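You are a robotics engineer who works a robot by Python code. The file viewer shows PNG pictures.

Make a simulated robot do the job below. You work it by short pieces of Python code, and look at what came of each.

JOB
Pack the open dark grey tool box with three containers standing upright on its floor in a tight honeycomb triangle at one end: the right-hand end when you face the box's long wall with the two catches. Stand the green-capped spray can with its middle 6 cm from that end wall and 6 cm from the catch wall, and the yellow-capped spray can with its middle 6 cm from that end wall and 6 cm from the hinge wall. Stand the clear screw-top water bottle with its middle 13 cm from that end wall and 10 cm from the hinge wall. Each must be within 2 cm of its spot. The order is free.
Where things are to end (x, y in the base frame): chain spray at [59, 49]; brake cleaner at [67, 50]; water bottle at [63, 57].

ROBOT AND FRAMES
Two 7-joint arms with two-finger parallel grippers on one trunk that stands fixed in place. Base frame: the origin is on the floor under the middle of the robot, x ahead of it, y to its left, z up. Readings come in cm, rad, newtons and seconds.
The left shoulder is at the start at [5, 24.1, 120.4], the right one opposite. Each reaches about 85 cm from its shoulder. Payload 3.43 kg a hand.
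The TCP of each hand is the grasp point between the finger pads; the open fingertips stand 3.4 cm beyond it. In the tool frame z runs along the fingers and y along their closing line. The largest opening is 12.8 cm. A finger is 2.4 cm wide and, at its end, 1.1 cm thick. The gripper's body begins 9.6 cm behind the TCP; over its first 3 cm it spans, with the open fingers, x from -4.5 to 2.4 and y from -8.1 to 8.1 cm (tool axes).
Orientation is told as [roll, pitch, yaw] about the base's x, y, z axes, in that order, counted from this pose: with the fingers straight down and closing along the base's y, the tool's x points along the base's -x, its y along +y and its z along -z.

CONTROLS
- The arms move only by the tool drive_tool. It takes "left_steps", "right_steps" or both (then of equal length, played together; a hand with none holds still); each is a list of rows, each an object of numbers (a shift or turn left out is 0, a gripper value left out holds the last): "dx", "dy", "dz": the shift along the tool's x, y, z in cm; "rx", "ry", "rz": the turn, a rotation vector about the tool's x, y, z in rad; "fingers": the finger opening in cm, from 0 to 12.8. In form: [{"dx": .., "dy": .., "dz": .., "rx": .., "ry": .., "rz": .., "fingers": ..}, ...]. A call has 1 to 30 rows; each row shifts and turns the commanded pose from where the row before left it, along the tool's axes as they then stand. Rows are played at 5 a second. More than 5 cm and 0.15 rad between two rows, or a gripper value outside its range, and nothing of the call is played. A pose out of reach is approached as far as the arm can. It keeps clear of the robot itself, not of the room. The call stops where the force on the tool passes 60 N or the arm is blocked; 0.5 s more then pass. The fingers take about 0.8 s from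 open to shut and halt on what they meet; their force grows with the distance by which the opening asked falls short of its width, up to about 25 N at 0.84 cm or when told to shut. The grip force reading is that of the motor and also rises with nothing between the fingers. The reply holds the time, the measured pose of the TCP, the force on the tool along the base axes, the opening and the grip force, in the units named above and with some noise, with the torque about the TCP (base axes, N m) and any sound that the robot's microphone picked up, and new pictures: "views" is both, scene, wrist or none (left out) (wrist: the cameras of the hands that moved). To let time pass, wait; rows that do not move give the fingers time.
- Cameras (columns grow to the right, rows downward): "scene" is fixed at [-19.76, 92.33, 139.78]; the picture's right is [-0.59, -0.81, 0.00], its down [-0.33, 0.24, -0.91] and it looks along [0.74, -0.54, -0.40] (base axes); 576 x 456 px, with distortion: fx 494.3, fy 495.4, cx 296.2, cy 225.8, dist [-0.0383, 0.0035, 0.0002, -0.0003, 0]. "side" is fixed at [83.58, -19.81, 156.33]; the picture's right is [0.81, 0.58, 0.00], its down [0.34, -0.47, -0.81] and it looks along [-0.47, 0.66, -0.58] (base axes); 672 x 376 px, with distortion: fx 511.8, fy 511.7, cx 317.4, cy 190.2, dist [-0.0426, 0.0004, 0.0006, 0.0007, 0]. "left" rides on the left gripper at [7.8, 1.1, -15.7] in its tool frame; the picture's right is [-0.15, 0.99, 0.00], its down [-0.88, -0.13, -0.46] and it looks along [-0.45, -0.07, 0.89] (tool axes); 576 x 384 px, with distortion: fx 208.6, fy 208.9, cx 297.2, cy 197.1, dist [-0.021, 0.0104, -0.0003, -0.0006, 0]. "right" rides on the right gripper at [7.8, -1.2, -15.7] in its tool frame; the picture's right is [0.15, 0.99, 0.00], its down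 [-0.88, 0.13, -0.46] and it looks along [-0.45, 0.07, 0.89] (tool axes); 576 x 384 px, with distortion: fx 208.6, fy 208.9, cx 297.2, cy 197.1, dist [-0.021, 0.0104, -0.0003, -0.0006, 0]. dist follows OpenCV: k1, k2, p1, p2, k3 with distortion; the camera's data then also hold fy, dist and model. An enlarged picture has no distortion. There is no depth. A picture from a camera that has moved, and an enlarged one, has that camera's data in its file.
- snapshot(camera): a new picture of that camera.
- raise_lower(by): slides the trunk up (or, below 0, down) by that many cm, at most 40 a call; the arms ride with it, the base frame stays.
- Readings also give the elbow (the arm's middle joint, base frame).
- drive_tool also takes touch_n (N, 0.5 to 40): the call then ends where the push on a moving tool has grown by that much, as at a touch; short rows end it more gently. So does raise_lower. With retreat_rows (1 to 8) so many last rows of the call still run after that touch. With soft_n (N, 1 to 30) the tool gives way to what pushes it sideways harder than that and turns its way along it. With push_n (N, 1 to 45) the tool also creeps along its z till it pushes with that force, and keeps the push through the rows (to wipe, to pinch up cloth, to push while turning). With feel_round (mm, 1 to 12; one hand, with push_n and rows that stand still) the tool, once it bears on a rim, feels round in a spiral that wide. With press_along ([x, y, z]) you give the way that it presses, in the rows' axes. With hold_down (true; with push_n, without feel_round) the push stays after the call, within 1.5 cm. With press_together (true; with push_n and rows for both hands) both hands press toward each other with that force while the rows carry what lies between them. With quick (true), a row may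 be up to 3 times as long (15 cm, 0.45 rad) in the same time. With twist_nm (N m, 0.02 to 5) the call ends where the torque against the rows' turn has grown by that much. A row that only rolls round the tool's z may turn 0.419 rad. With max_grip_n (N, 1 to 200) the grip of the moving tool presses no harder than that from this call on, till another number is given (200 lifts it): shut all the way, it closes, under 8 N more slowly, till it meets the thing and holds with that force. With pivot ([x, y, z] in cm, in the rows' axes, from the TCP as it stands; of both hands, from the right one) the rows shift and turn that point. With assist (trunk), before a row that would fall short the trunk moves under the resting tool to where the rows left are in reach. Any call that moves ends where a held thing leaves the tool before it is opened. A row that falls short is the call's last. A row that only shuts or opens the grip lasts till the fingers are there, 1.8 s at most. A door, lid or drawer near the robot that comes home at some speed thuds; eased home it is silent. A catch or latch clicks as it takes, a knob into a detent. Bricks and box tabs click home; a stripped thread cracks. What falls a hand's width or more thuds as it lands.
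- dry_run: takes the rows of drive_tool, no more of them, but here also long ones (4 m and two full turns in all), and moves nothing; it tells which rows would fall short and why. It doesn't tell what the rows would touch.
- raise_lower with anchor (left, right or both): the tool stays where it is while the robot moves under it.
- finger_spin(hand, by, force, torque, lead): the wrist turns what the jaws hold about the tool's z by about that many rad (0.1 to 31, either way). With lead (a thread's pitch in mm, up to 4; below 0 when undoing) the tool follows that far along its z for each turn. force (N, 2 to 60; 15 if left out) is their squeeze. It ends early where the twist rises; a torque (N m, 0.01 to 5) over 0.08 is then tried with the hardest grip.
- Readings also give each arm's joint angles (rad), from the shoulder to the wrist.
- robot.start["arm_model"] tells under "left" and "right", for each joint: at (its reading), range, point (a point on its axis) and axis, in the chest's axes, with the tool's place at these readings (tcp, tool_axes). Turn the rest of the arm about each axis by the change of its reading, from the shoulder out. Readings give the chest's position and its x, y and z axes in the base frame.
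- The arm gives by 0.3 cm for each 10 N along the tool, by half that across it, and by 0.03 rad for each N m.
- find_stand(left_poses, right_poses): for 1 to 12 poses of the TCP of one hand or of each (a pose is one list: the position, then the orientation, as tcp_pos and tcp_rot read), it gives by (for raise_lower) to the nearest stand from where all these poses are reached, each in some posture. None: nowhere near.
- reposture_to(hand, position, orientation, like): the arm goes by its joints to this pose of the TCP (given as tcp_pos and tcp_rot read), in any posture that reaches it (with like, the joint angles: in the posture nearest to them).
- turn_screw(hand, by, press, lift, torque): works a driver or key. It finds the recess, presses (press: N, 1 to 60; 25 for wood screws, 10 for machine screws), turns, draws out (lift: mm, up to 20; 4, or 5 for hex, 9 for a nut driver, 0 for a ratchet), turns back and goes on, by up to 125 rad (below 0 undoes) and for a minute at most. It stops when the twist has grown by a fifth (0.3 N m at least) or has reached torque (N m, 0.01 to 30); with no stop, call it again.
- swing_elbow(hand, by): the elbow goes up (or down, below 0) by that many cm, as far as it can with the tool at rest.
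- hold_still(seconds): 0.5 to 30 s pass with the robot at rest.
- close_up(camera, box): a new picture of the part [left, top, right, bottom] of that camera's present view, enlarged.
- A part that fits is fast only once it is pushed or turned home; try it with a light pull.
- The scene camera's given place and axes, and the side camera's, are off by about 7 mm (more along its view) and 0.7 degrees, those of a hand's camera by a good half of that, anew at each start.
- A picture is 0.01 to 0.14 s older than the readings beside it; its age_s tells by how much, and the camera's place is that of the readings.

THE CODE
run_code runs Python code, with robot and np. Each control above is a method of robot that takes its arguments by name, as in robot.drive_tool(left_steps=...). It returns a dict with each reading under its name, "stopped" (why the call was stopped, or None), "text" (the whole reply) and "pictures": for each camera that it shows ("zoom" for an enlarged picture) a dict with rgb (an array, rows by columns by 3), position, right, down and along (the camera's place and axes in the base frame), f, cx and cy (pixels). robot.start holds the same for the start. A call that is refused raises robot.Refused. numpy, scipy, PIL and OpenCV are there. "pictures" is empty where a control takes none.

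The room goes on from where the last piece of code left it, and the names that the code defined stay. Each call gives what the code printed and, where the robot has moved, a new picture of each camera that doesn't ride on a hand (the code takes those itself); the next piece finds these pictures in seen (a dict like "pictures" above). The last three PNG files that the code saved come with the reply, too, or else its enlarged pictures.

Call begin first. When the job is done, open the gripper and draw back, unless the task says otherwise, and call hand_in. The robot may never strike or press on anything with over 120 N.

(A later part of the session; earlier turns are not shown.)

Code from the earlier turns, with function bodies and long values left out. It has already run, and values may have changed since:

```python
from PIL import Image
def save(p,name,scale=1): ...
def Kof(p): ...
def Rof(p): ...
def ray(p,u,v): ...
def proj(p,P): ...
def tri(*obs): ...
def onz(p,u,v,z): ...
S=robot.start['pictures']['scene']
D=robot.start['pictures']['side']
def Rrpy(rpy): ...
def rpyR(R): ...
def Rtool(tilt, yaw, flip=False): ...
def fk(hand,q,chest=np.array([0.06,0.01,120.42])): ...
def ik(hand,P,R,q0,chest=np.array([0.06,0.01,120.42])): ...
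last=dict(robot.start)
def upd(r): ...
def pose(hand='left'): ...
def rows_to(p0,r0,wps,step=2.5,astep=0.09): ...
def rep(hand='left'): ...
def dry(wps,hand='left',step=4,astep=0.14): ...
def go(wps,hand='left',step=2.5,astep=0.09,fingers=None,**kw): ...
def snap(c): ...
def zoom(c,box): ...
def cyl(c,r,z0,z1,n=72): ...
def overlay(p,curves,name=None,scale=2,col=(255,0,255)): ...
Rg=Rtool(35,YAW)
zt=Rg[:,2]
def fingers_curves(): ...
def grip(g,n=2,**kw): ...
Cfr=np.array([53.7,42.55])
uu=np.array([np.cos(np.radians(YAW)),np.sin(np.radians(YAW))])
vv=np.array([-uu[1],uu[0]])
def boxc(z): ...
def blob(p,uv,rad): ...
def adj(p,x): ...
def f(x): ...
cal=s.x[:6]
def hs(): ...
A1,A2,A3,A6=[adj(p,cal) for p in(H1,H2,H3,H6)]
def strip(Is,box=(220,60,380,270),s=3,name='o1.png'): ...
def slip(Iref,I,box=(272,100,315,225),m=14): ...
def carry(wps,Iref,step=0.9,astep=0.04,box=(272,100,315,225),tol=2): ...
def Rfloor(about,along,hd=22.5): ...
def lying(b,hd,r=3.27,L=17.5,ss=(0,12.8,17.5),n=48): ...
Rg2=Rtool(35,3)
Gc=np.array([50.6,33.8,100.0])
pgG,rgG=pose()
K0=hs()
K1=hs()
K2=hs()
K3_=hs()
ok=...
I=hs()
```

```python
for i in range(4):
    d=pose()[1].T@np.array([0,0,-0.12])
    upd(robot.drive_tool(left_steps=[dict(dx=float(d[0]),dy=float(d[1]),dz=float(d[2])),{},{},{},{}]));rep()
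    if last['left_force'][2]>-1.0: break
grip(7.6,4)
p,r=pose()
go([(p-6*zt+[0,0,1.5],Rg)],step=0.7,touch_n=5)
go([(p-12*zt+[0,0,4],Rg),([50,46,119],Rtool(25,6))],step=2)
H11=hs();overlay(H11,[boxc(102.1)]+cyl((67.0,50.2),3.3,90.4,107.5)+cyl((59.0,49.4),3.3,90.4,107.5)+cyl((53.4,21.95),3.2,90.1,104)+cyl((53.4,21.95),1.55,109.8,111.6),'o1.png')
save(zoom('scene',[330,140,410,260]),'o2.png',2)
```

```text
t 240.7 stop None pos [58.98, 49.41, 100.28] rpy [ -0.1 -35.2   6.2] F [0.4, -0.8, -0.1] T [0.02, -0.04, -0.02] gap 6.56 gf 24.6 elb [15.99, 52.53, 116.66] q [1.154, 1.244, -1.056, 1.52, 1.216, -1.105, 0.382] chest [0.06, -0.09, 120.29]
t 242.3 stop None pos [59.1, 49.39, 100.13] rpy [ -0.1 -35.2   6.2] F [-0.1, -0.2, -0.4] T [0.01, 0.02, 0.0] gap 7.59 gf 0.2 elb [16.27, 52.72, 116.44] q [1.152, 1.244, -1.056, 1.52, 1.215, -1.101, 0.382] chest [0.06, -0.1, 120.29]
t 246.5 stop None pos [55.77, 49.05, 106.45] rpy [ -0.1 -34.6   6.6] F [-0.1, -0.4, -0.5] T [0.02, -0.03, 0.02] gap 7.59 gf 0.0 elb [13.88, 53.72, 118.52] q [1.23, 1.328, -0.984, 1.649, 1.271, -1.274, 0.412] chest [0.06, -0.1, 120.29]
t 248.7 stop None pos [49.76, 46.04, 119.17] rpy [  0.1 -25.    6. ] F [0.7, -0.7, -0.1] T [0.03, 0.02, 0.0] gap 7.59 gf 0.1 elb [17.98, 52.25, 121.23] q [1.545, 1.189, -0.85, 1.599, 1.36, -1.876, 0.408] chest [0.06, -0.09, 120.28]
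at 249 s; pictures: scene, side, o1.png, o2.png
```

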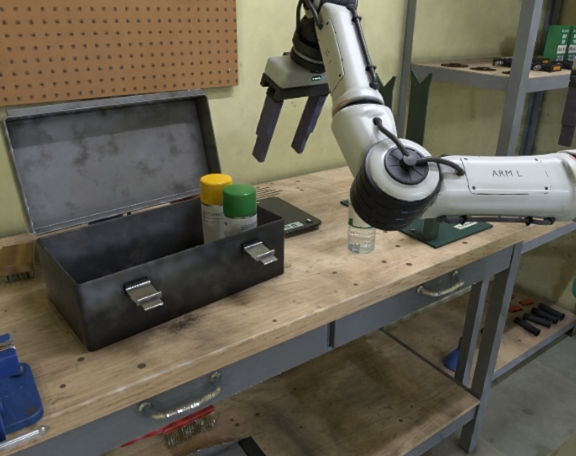

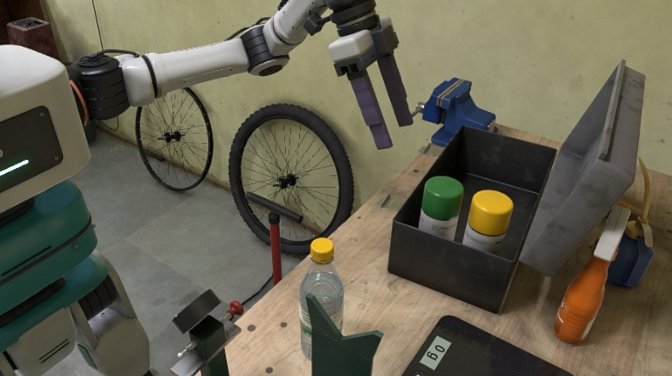

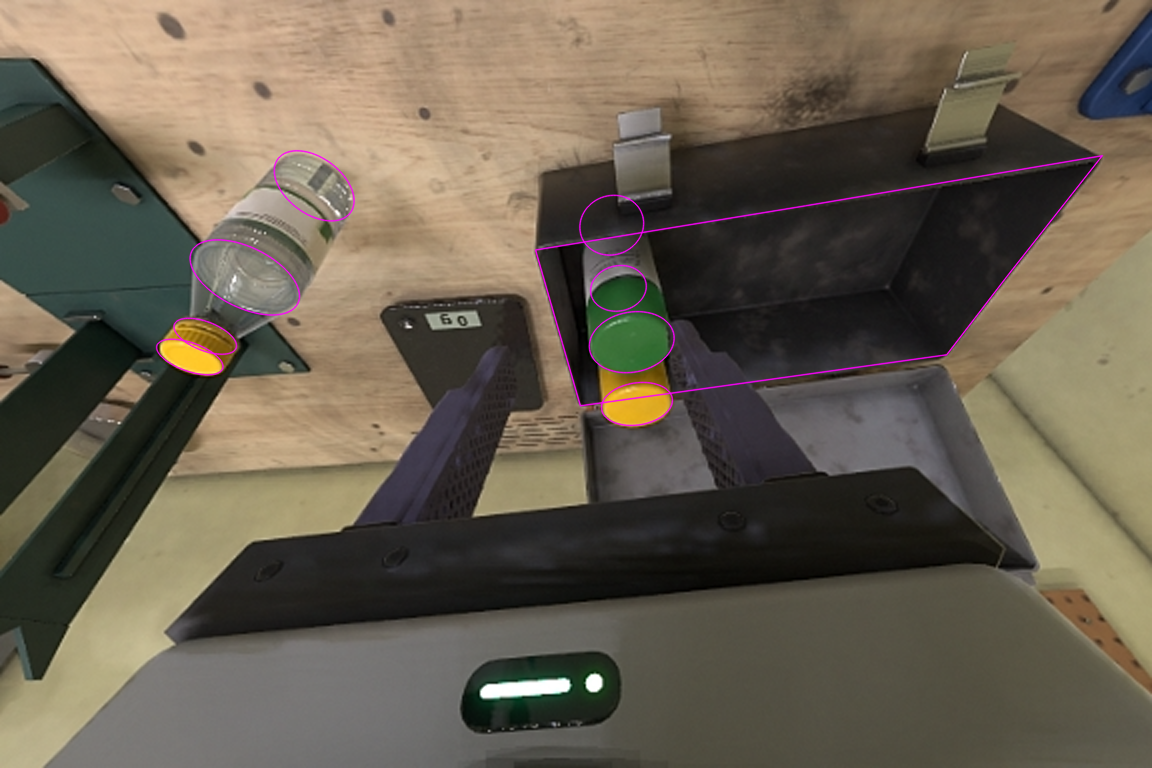

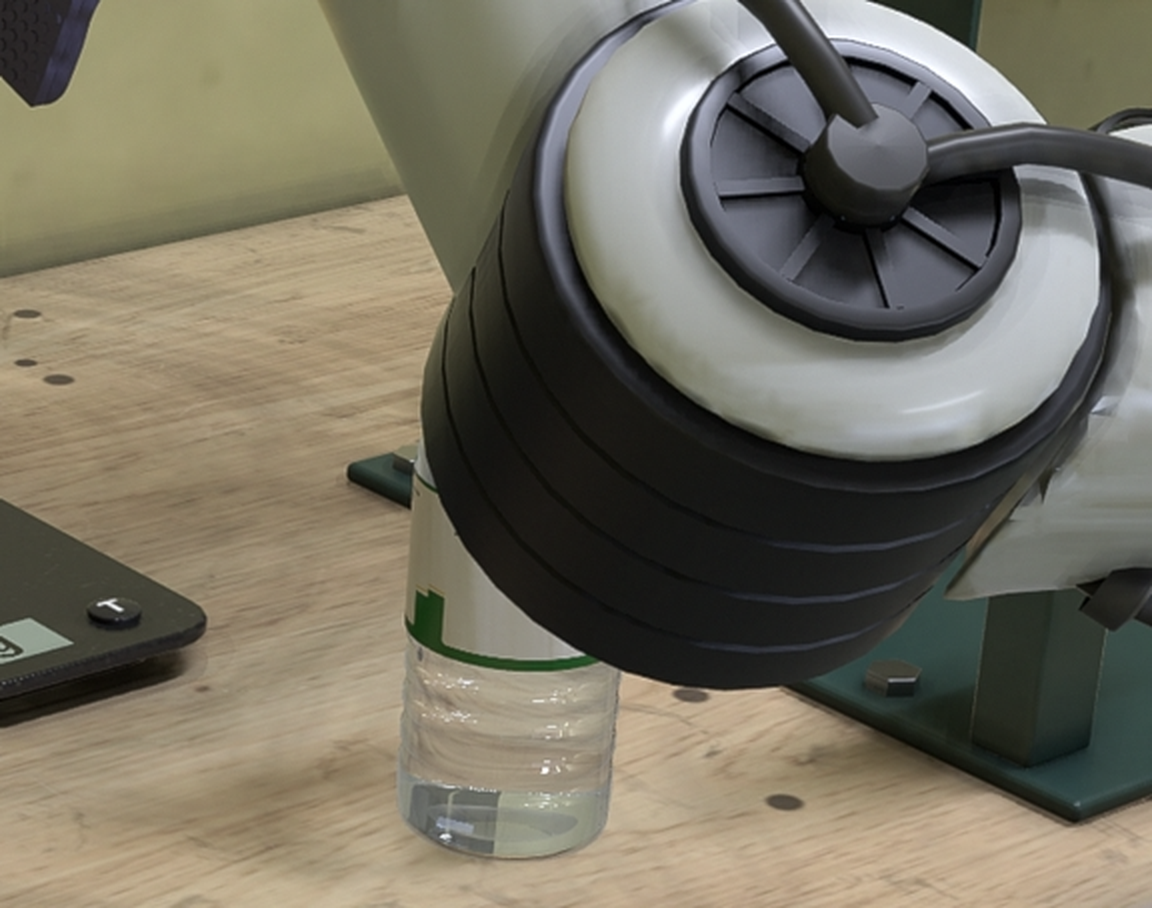

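```python
print('knob',tri((A1,310/2,263/2),(A3,245/2,383/2)),'gauge',tri((A1,188/2,272/2),(A3,95/2,437/2)))
Rb=Rtool(58,6.4);zb_=Rb[:,2]
Cb=np.array([53.35,21.95,110.7]);Tb=Cb-0.8*zb_
Pb=np.array([62.65,56.9,111.0])-0.8*zb_
wp=[([51,32,121],Rtool(45,6.4)),(Tb+[0,0,7.5],Rb)]
dry(wp+[(Tb,Rb),(Tb+[2,0,14],Rb),([51,45,125.3],Rb),([53,58,125.3],Rb),(Pb+[0,1.5,14],Rb),(Pb,Rb)],step=5,astep=0.15)
go(wp,step=1.5,astep=0.06,fingers=7)
I=hs();overlay(I,cyl(Cb,3.2,90.1,104)+cyl(Cb,1.55,109.8,111.6)+fingers_curves(),'o1.png')
```

```text
knob (array([ 47.02,  11.12, 104.82]), [0.05, 0.05]) gauge (array([ 45.4 ,   5.58, 108.6 ]), [0.1, 0.1])
24 every row is in reach
t 252.7 stop None pos [52.81, 21.96, 118.48] rpy [ -0.1 -57.9   6.4] F [-0.3, -0.2, 0.2] T [0.02, -0.03, 0.0] gap 6.96 gf 0.0 elb [26.35, 46.18, 119.64] q [1.464, 0.864, -1.049, 2.244, 0.773, -1.73, 1.215] chest [0.03, -0.0, 120.65]
at 253 s; pictures: scene, side, o1.png
```

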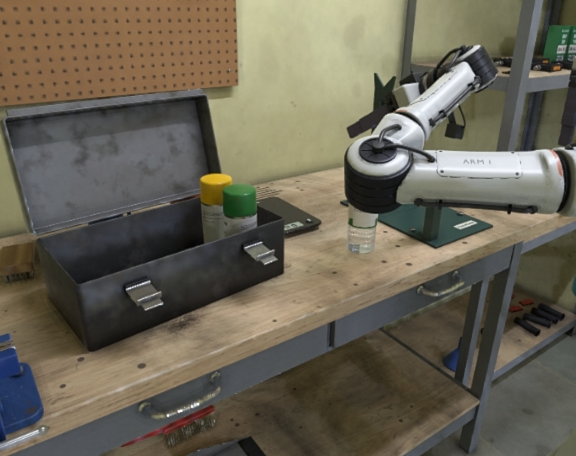

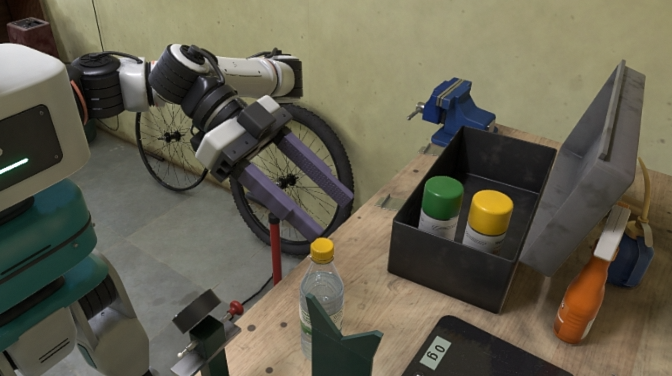

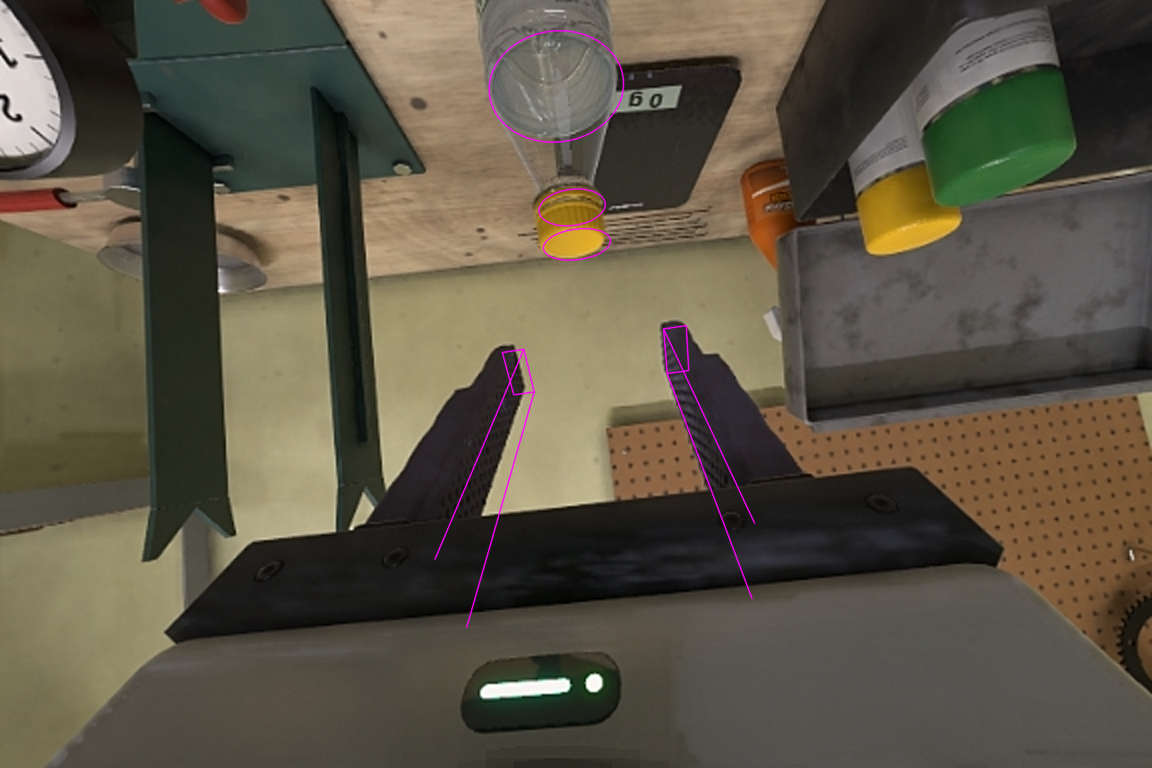

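```python
Tb=Cb-0.5*zb_+[0,0,0.05]
go([(Tb,Rb)],step=0.8,touch_n=4)
I=hs();overlay(I,cyl(Cb,1.55,109.8,111.6)+fingers_curves(),'o1.png')
save(zoom('side',[260,190,390,320]),'o2.png',1.5)
```

```text
t 256.7 stop None pos [52.82, 21.77, 110.95] rpy [  0.6 -58.2   5.8] F [-0.2, -0.7, -0.7] T [-0.04, 0.01, 0.0] gap 6.96 gf 0.0 elb [24.8, 47.49, 115.87] q [1.285, 0.904, -1.145, 2.307, 0.559, -1.634, 1.293] chest [0.03, -0.0, 120.65]
at 257 s; pictures: scene, side, o1.png, o2.png
```

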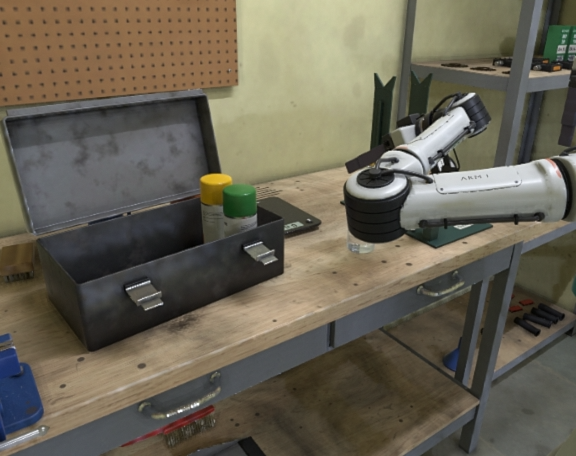

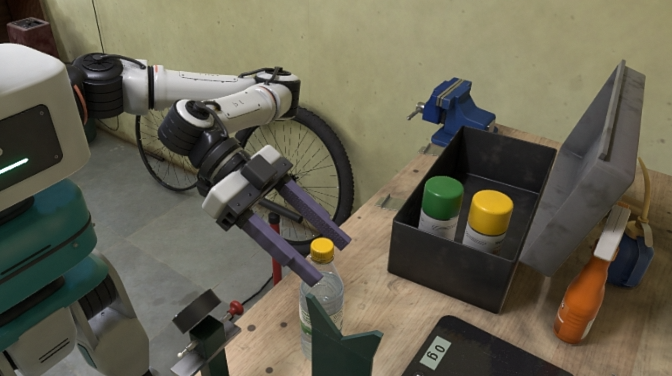

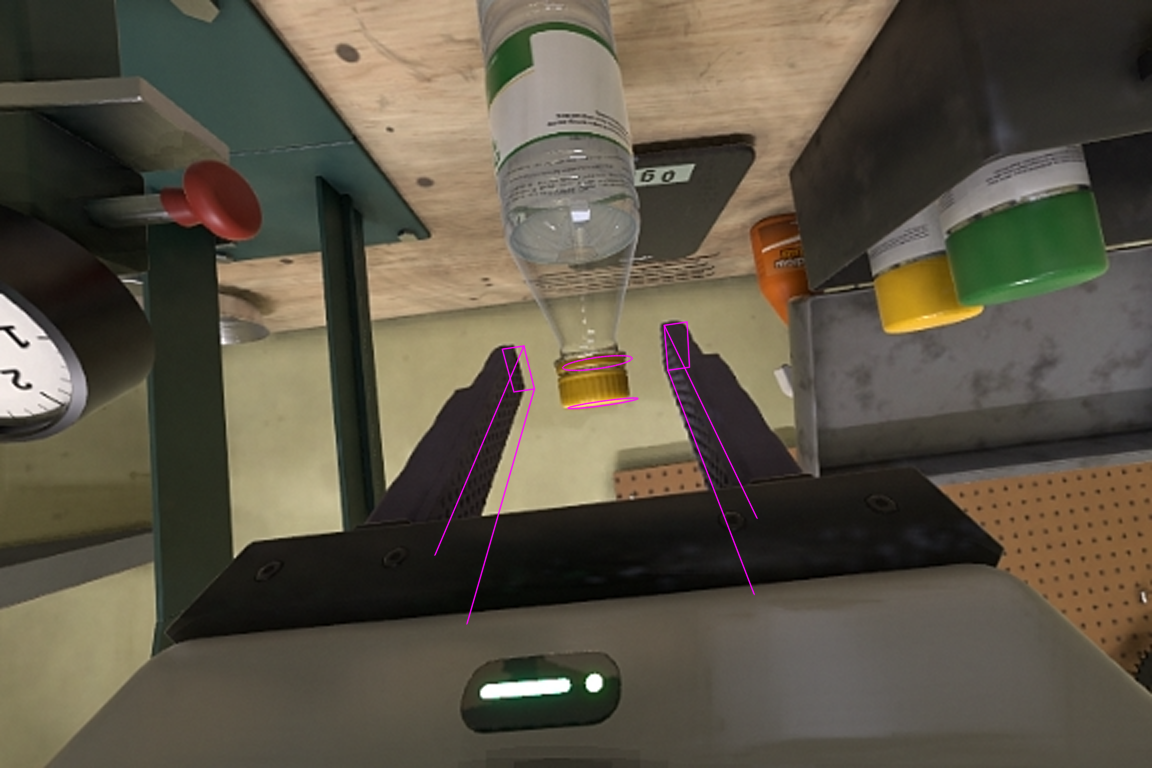

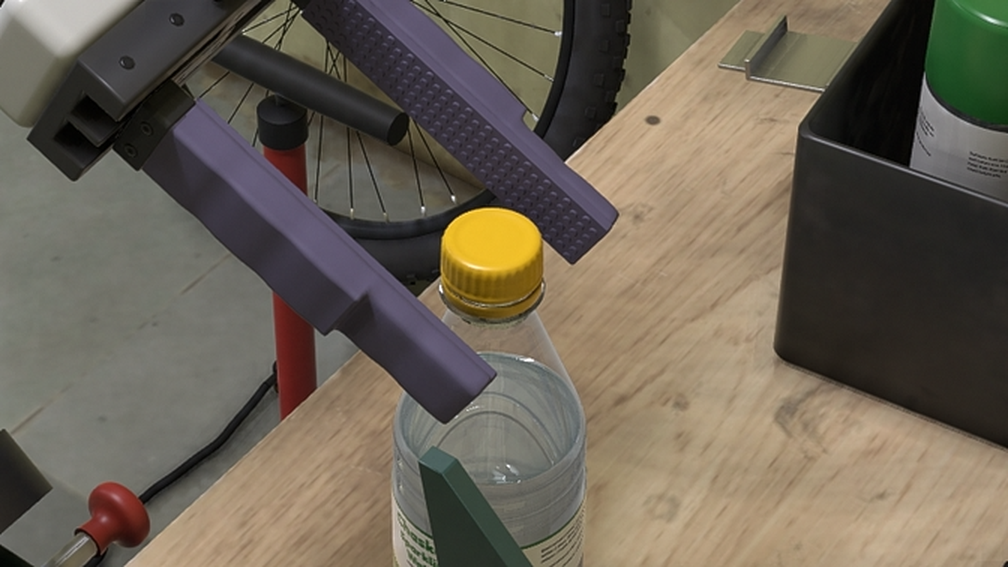

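```python
p,r=pose();go([(p+[0.1,0.0,0.25],Rb)])
grip(4.0);grip(0,4)
pgB,rgB=pose();M0=hs()
go([(pgB+[0,0,1.1],Rb)],step=0.25)
M1=hs()
upd(robot.hold_still(seconds=5));rep()
M2=hs()
go([(pgB+[0,1.0,1.3],Rb),(pgB+[0.8,0.2,1.3],Rb),(pgB+[0,0,2.0],Rb),(pgB+[0,0,1.1],Rb)],step=0.8)
upd(robot.hold_still(seconds=1))
M3=hs();bb=(252,16,305,80);print([slip(M0,k,bb) for k in (M1,M2,M3)])
strip([M0,M1,M2,M3],box=(215,0,375,230),s=2.5)
save(zoom('side',[260,190,390,320]),'o2.png',1.5)
```

```text
t 257.9 stop None pos [52.85, 21.8, 111.3] rpy [  0.  -57.9   6.4] F [-0.3, 0.7, 1.0] T [0.01, 0.05, -0.01] gap 6.96 gf 0.0 elb [25.22, 47.24, 115.81] q [1.29, 0.902, -1.136, 2.299, 0.576, -1.63, 1.288] chest [0.03, -0.0, 120.65]
t 259.3 stop None pos [52.85, 21.81, 111.3] rpy [  0.  -57.9   6.4] F [0.4, -0.2, 0.3] T [-0.01, -0.06, -0.01] gap 3.96 gf 0.0 elb [25.22, 47.24, 115.81] q [1.29, 0.904, -1.136, 2.299, 0.576, -1.63, 1.288] chest [0.03, -0.0, 120.65]
t 260.9 stop None pos [52.85, 21.82, 111.31] rpy [  0.  -57.9   6.4] F [-0.5, -0.2, 0.8] T [0.0, -0.04, -0.02] gap 3.09 gf 24.5 elb [25.22, 47.24, 115.81] q [1.29, 0.904, -1.136, 2.299, 0.576, -1.63, 1.288] chest [0.03, -0.0, 120.65]
t 262.2 stop None pos [52.92, 21.65, 112.31] rpy [ -0.1 -57.8   6.5] F [0.0, -0.6, -3.9] T [0.01, 0.02, 0.0] gap 3.09 gf 24.9 elb [25.34, 47.26, 116.5] q [1.335, 0.899, -1.14, 2.292, 0.616, -1.642, 1.286] chest [0.06, 0.01, 120.6]
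t 267.2 stop None pos [52.94, 21.66, 112.3] rpy [ -0.1 -57.9   6.5] F [0.0, 0.6, -3.2] T [0.01, 0.05, -0.05] gap 3.09 gf 25.0 elb [25.34, 47.26, 116.5] q [1.335, 0.899, -1.14, 2.293, 0.614, -1.642, 1.286] chest [0.06, 0.01, 120.6]
t 269.1 stop None pos [52.88, 21.87, 112.44] rpy [ -0.1 -58.5   6.3] F [-0.2, -0.3, -4.7] T [0.01, 0.04, 0.02] gap 3.09 gf 24.8 elb [25.25, 47.6, 116.36] q [1.325, 0.911, -1.131, 2.302, 0.604, -1.637, 1.281] chest [0.06, 0.02, 120.6]
[(-1, 0, 0.97), (-1, 0, 0.97), (-1, 0, 0.97)]
at 270 s; pictures: scene, side, o1.png, o2.png
```

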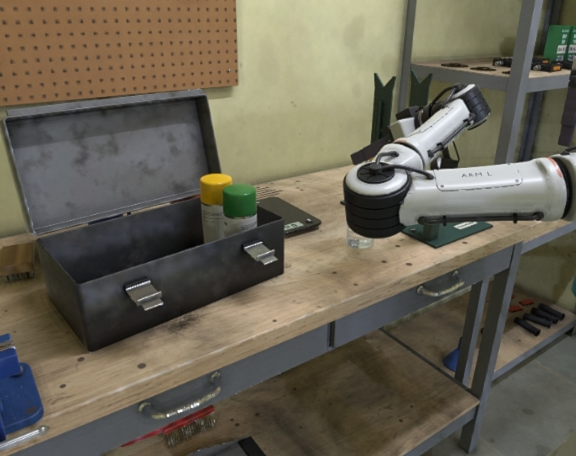

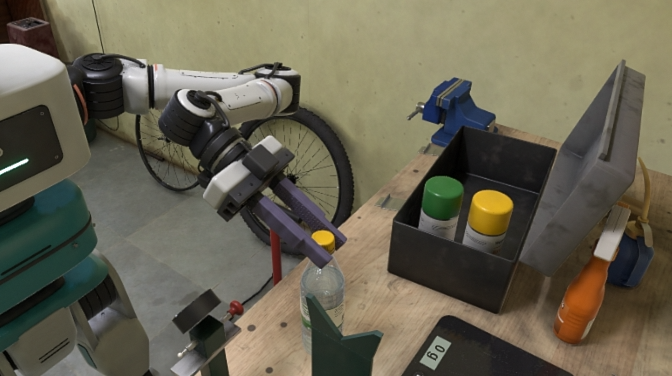

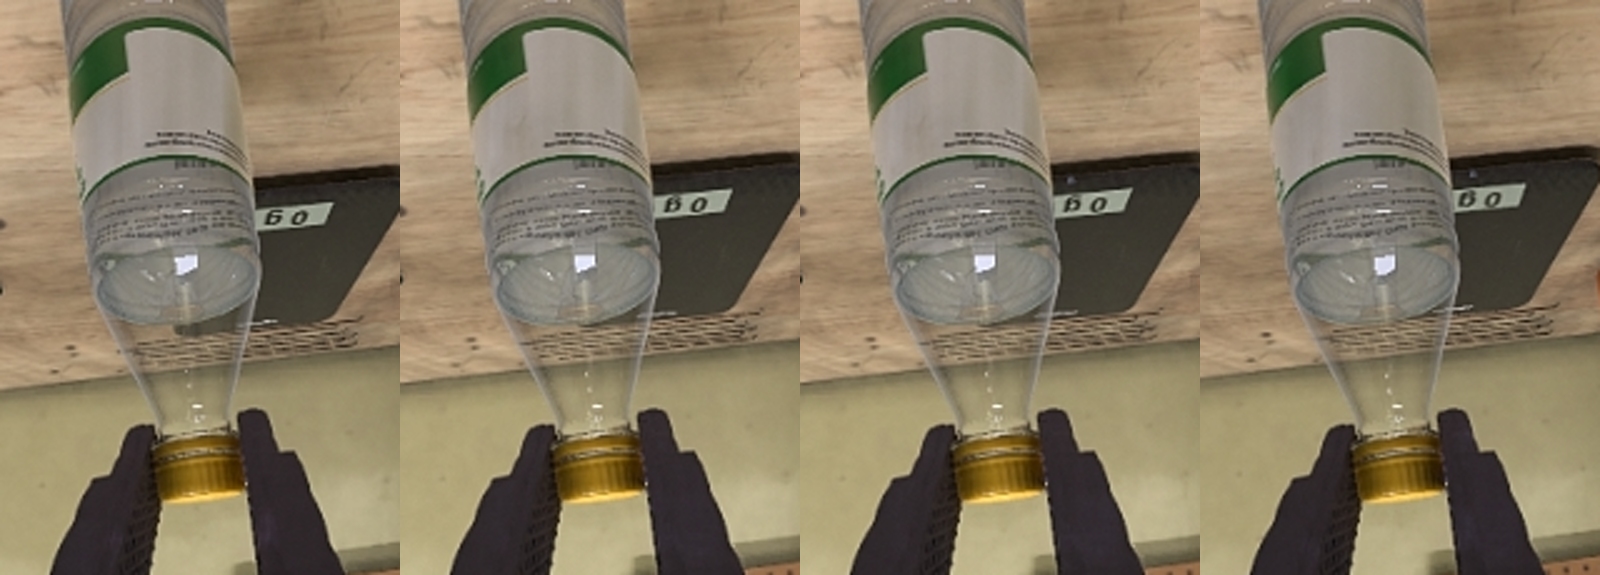

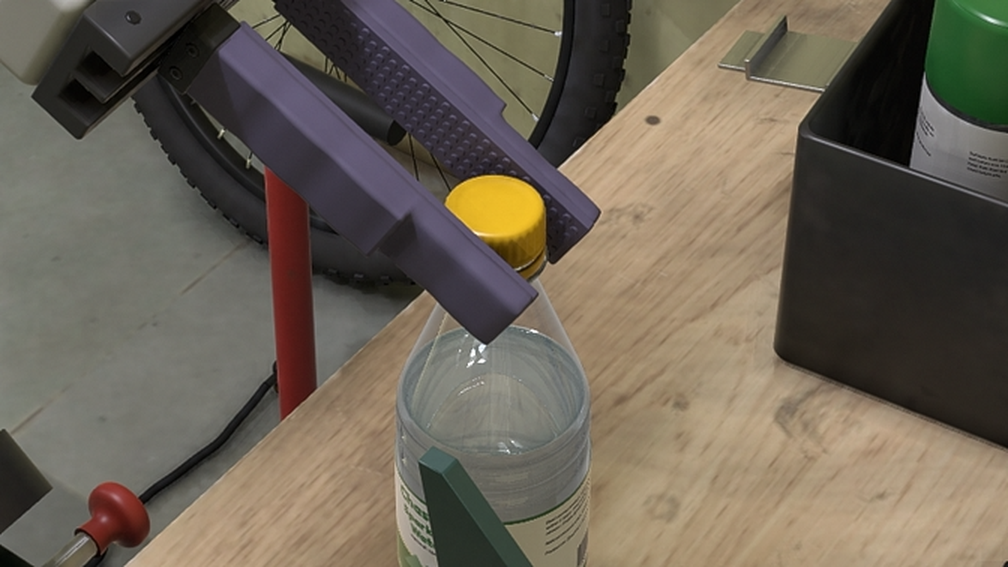

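```python
wp=[([57,29,113.2],Rb),([58.5,33,120],Rb),([60,36,131.2],Rb),([61.5,47,131.2],Rb),([62.1,58.2,131.0],Rb),([62.1,57.6,124],Rb)]
dry(wp,step=3)
ok=carry(wp,M1,step=0.8,box=bb);print(ok)
I=hs();p,r=pose();c=p+np.array([0.5,0.06,0])
overlay(I,[boxc(102.1)]+cyl((67.0,50.2),3.3,90.4,107.5)+cyl((59.0,49.4),3.3,90.4,107.5)+cyl(c,3.2,p[2]-21.2,p[2]-7.3),'o1.png')
save(zoom('side',[380,60,620,330]),'o2.png',1.5)
```

```text
21 every row is in reach
t 273.5 stop None pos [57.04, 28.95, 113.23] rpy [ -0.1 -57.7   6.7] F [0.2, -0.3, -4.3] T [0.0, 0.05, -0.03] gap 3.09 gf 24.8 elb [21.05, 50.5, 117.09] q [1.295, 1.07, -1.061, 2.149, 0.695, -1.403, 1.103] chest [0.07, 0.02, 120.6]
   slip (0, 0, 0.96)
t 276.1 stop None pos [58.42, 33.07, 120.04] rpy [ -0.1 -57.7   6.7] F [-0.6, 0.1, -3.6] T [-0.02, 0.05, 0.02] gap 3.09 gf 24.5 elb [20.48, 50.99, 119.86] q [1.415, 1.096, -0.977, 2.007, 0.876, -1.407, 0.909] chest [-0.03, 0.03, 120.88]
   slip (0, 0, 0.92)
t 279.5 stop None pos [59.95, 35.96, 131.13] rpy [ -0.1 -58.4   6.2] F [-0.6, -1.1, -4.6] T [0.02, 0.04, 0.0] gap 3.09 gf 25.1 elb [23.25, 48.81, 123.33] q [1.641, 0.976, -0.887, 1.723, 1.0, -1.541, 0.651] chest [-0.03, 0.03, 120.88]
   slip (0, 0, 0.9)
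t 282.9 stop None pos [61.5, 46.83, 131.19] rpy [ -0.2 -58.2   6.5] F [0.2, 0.6, -4.6] T [-0.01, 0.04, -0.02] gap 3.09 gf 25.7 elb [20.54, 51.04, 123.15] q [1.593, 1.093, -0.822, 1.496, 1.091, -1.398, 0.356] chest [-0.07, 0.07, 121.26]
   slip (0, 0, 0.86)
t 286.4 stop None pos [62.04, 58.41, 131.2] rpy [ -0.2 -57.9   6.5] F [-1.0, -0.8, -4.8] T [0.05, 0.02, 0.01] gap 3.09 gf 24.7 elb [20.79, 50.46, 123.73] q [1.653, 1.075, -0.757, 1.089, 1.147, -1.34, -0.04] chest [-0.0, 0.13, 120.43]
   slip (0, 0, 0.86)
t 288.9 stop None pos [62.23, 57.42, 124.06] rpy [ -0.2 -57.9   6.6] F [-0.7, -0.3, -4.3] T [-0.01, 0.03, -0.03] gap 3.09 gf 25.0 elb [17.39, 52.89, 120.27] q [1.398, 1.213, -0.763, 1.297, 1.222, -1.159, 0.079] chest [0.04, -0.1, 120.7]
   slip (0, 0, 0.87)
True
at 289 s; pictures: scene, side, o1.png, o2.png
```

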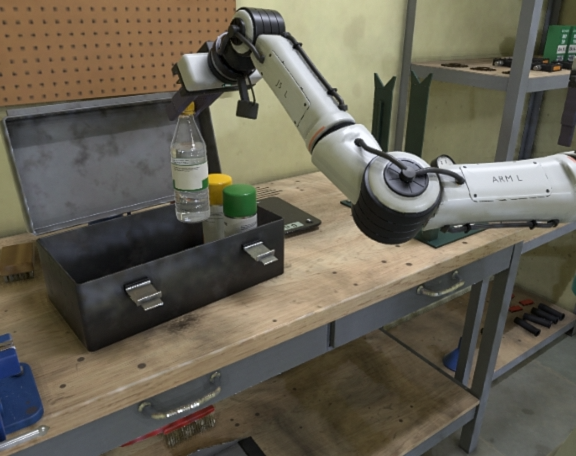

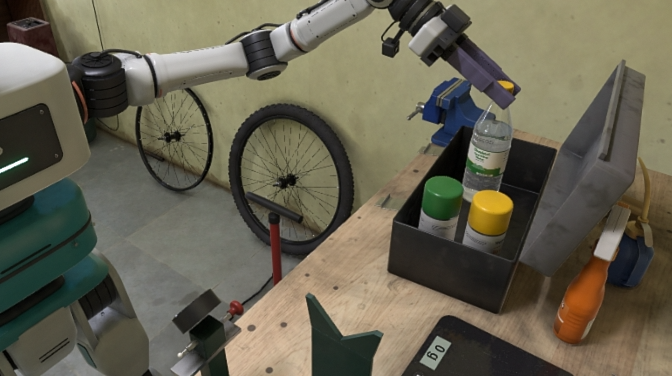

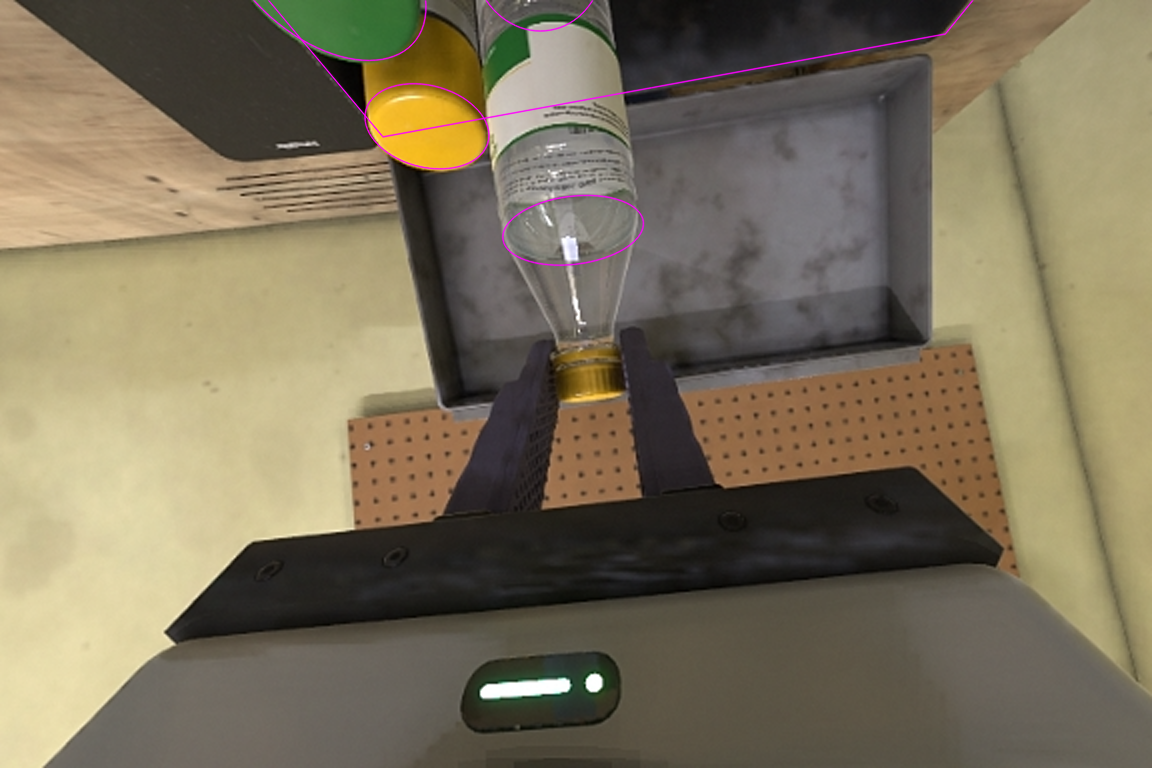

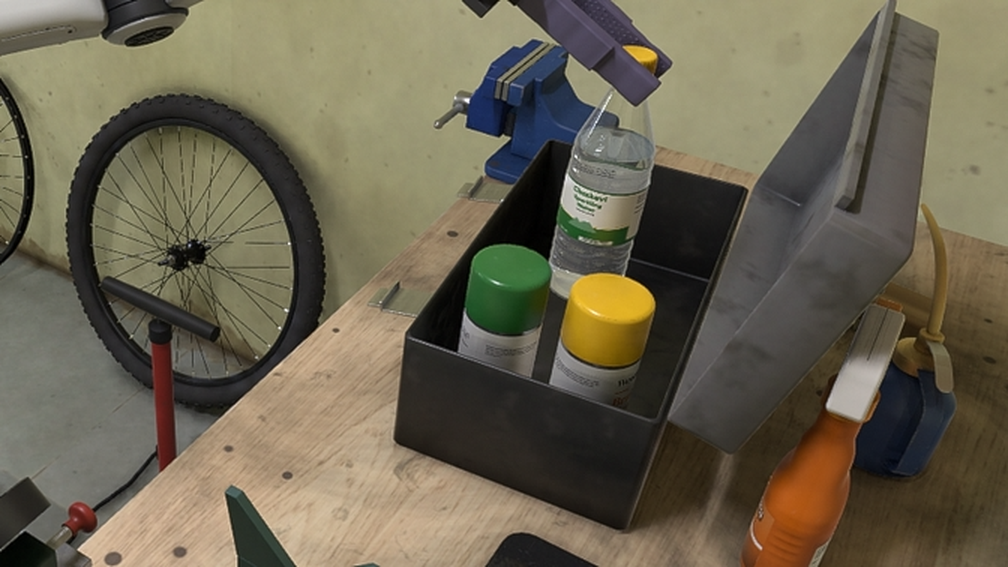

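```python
go([([62.05,56.85,112.9],Rb)],step=0.6,touch_n=4)
if not last['stopped']: go([([62.05,56.85,110.9],Rb)],step=0.12,touch_n=4.5)
upd(robot.hold_still(seconds=0.8));rep()
for i in range(4):
    if last['left_force'][2]>-1.2: break
    d=pose()[1].T@np.array([0,0,-0.1])
    upd(robot.drive_tool(left_steps=[dict(dx=float(d[0]),dy=float(d[1]),dz=float(d[2])),{},{},{},{}]));rep()
save(hs(),'o1.png',1.5)
save(zoom('side',[380,90,600,330]),'o2.png',1.5)
```

```text
t 293.6 stop None pos [62.09, 57.01, 112.9] rpy [  0.4 -58.2   6.1] F [0.9, -0.2, -4.2] T [-0.01, 0.03, 0.01] gap 3.09 gf 24.7 elb [12.87, 54.3, 117.96] q [1.073, 1.347, -0.808, 1.452, 1.244, -0.829, 0.204] chest [0.05, -0.11, 120.7]
t 297.1 stop stopped in row 15 (left hand): the force on the tool changed by as much as was asked; the commanded pose now lies on the row's line, as far along as the tool got pos [61.99, 56.84, 111.67] rpy [  0.3 -58.    6. ] F [0.0, 0.6, -1.5] T [0.07, -0.02, -0.01] gap 3.09 gf 24.8 elb [13.01, 54.14, 117.83] q [1.04, 1.358, -0.817, 1.468, 1.237, -0.792, 0.225] chest [0.02, -0.13, 120.7]
t 297.9 stop None pos [62.0, 56.84, 111.67] rpy [  0.3 -58.    6. ] F [0.3, 0.8, -3.1] T [0.02, 0.05, -0.01] gap 3.09 gf 25.0 elb [13.01, 54.14, 117.83] q [1.04, 1.358, -0.817, 1.468, 1.237, -0.794, 0.225] chest [0.03, -0.13, 120.7]
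t 299.0 stop None pos [62.01, 56.85, 111.67] rpy [  0.3 -58.    6. ] F [1.0, 0.5, -0.4] T [0.04, 0.07, 0.02] gap 3.09 gf 24.5 elb [13.01, 54.14, 117.83] q [1.04, 1.358, -0.817, 1.466, 1.237, -0.792, 0.223] chest [-0.0, -0.14, 120.7]
at 299 s; pictures: scene, side, o1.png, o2.png
```

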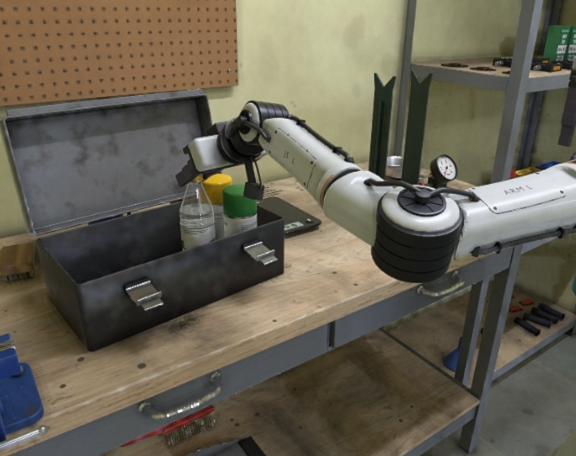

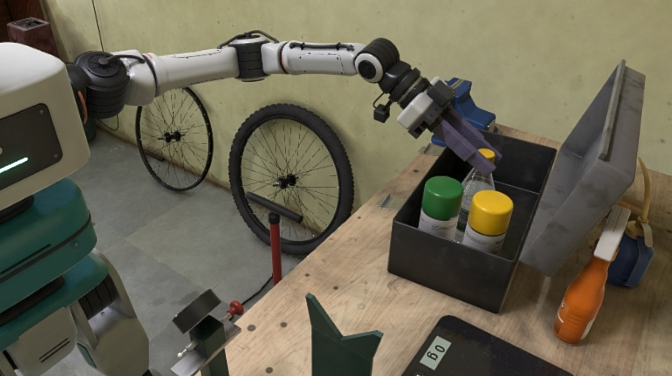

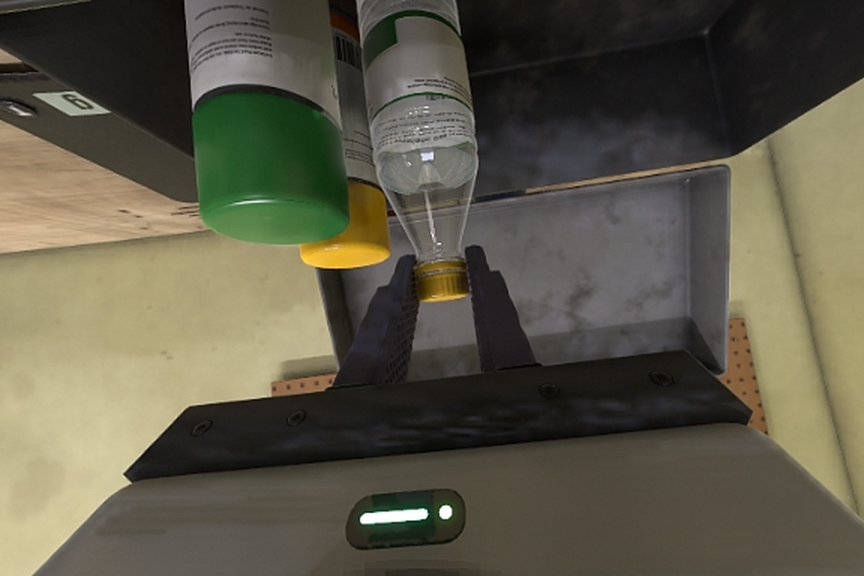

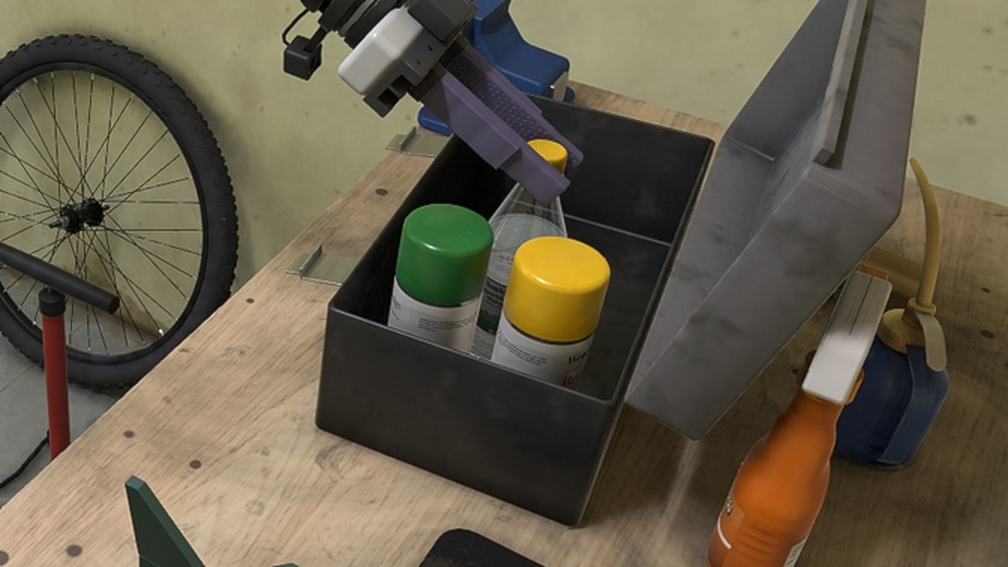

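```python
grip(3.6,3);grip(6.5,3)
p,r=pose()
go([(p+[-1.5,-0.17,6],Rb)],step=0.7,touch_n=5)
go([([56,54,123],Rtool(28,6))],step=1.5,astep=0.06,fingers=12.8)
V1=hs();V1z=adj(zoom('left',[190,60,400,250]),cal)
cs=[boxc(102.1)]+cyl((67.0,50.2),3.3,90.4,107.5)+cyl((59.0,49.4),3.3,90.4,107.5)+cyl((62.5,56.9),3.2,90.4,104.3)+cyl((62.5,56.9),1.55,110.1,111.9)
overlay(V1z,cs,'o1.png')
go([([48,56,119],Rtool(28,6))],step=1.5)
V2=hs();V2z=adj(zoom('left',[190,70,400,260]),cal)
save(V2z,'o2.png',2)
```

```text
t 300.4 stop None pos [61.78, 56.84, 111.69] rpy [  0.1 -57.9   6.3] F [0.1, 0.9, 0.1] T [0.02, -0.01, -0.01] gap 3.58 gf 0.1 elb [12.56, 53.73, 117.71] q [1.038, 1.356, -0.817, 1.461, 1.244, -0.792, 0.22] chest [-0.0, -0.15, 120.7]
t 302.0 stop None pos [61.78, 56.84, 111.69] rpy [  0.1 -57.9   6.3] F [-0.4, -0.4, 0.4] T [0.0, -0.01, 0.0] gap 6.46 gf 0.2 elb [12.56, 53.73, 117.71] q [1.038, 1.356, -0.817, 1.461, 1.244, -0.792, 0.22] chest [-0.0, -0.15, 120.7]
t 305.0 stop None pos [60.46, 56.65, 117.48] rpy [  0.1 -57.9   6.3] F [0.5, -1.2, 0.1] T [0.0, -0.05, 0.0] gap 6.46 gf 0.1 elb [12.6, 54.32, 118.88] q [1.145, 1.361, -0.75, 1.487, 1.262, -0.967, 0.195] chest [-0.0, -0.15, 120.7]
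t 308.0 stop None pos [55.97, 54.07, 122.96] rpy [  0.3 -28.2   5.7] F [0.4, 0.6, -0.4] T [0.02, 0.01, 0.01] gap 12.77 gf 0.1 elb [22.34, 49.49, 123.92] q [1.672, 1.005, -0.813, 1.082, 1.127, -1.831, 0.021] chest [-0.0, -0.15, 120.7]
t 309.9 stop None pos [48.03, 55.89, 118.94] rpy [ -0.5 -28.    6.1] F [-0.9, 0.7, 0.0] T [0.0, -0.01, 0.0] gap 12.77 gf 0.1 elb [13.83, 54.13, 121.16] q [1.417, 1.333, -0.716, 1.449, 1.356, -1.78, 0.12] chest [-0.15, -0.03, 120.75]
at 310 s; pictures: scene, side, o1.png, o2.png
```

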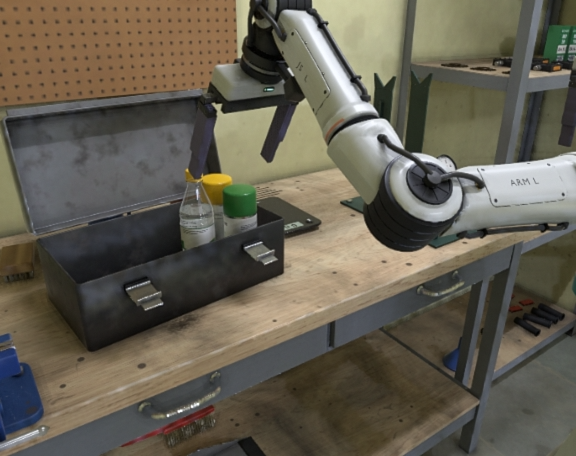

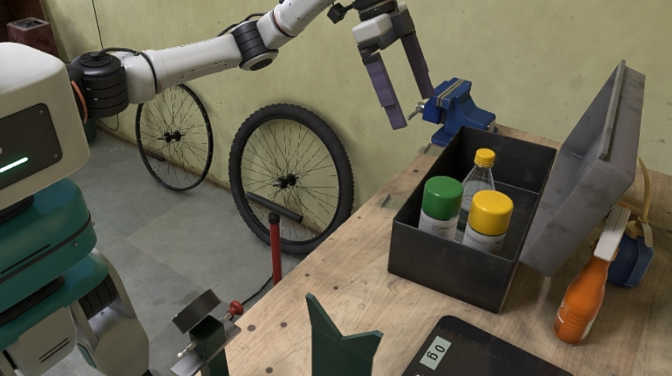

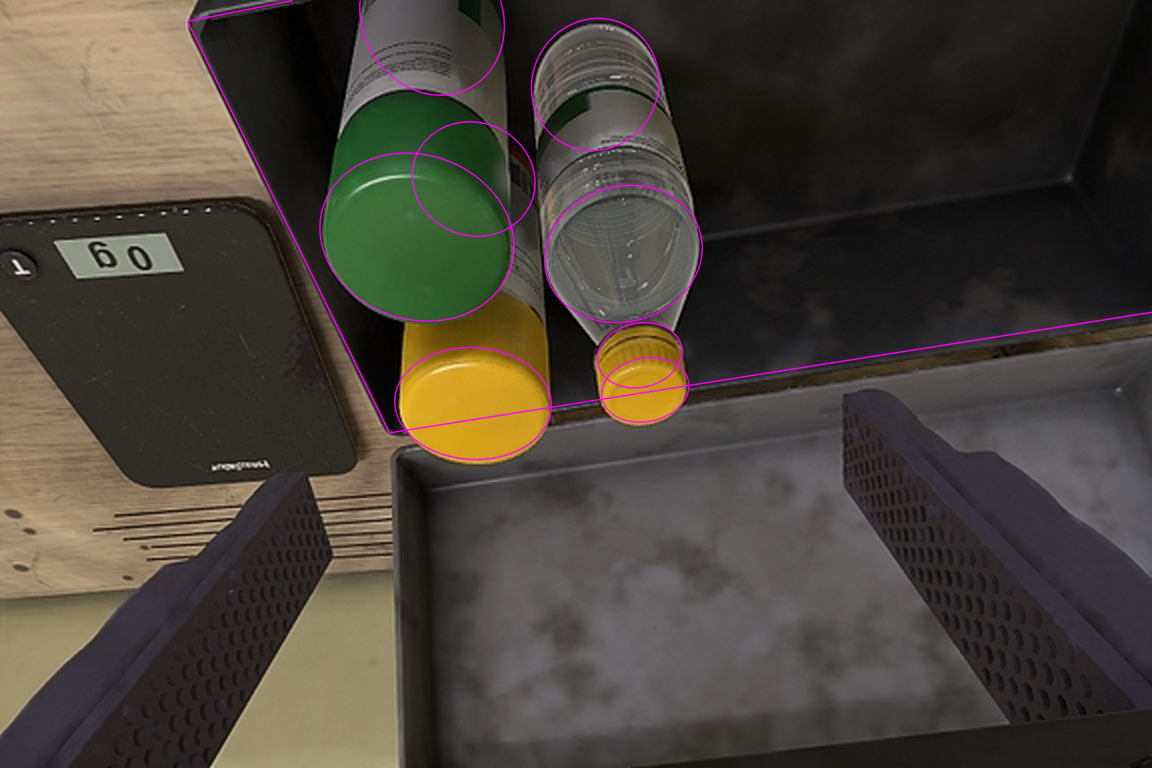

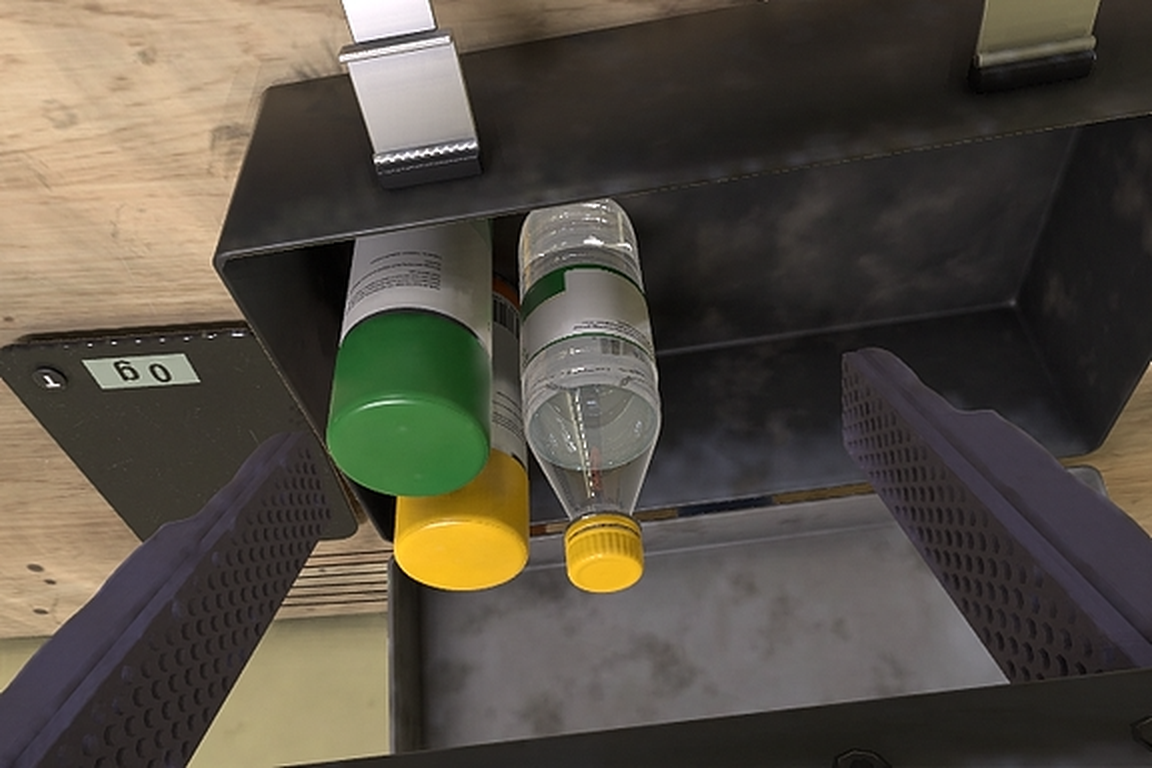

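```python
for n,a,b in(('green',(416,247),(408,445)),('yellow',(475,411),(461,554)),('bottle',(643,392),(604,571))):
    X,e=tri((V1z,a[0]/2,a[1]/2),(V2z,b[0]/2,b[1]/2))
    X2=onz(V1z,a[0]/2,a[1]/2,111.9 if n=='bottle' else 107.8)
    d=X2[:2]-Cfr
    print(n,X,X2,'from end wall %.1f catch wall %.1f hinge wall %.1f'%(d@vv-0.3,d@uu-0.3,20.1-d@uu-0.3))
go([([38,48,122],Rtool(28,6))],step=2)
upd(robot.hold_still(seconds=2))
a=snap('scene');b=snap('side')
Image.fromarray(np.hstack([S['rgb'],a['rgb']])).save('o1.png')
Image.fromarray(np.vstack([D['rgb'],b['rgb']])).save('o2.png')
```

```text
green [ 58.96  49.31 107.72] [ 58.91  49.36 107.8 ] from end wall 5.9 catch wall 5.6 hinge wall 13.9
yellow [ 66.81  50.25 107.94] [ 66.96  50.29 107.8 ] from end wall 5.9 catch wall 13.7 hinge wall 5.8
bottle [ 62.27  56.75 112.19] [ 62.57  56.85 111.9 ] from end wall 12.9 catch wall 10.1 hinge wall 9.4
t 311.6 stop None pos [37.99, 47.96, 122.18] rpy [ -0.2 -28.1   6.2] F [-1.1, 0.0, -0.5] T [0.01, 0.0, 0.03] gap 12.77 gf 0.1 elb [6.78, 54.92, 122.31] q [1.419, 1.553, -0.614, 1.906, 1.62, -1.888, 0.443] chest [-0.18, -0.03, 120.75]
at 314 s; pictures: scene, side, o1.png, o2.png
```

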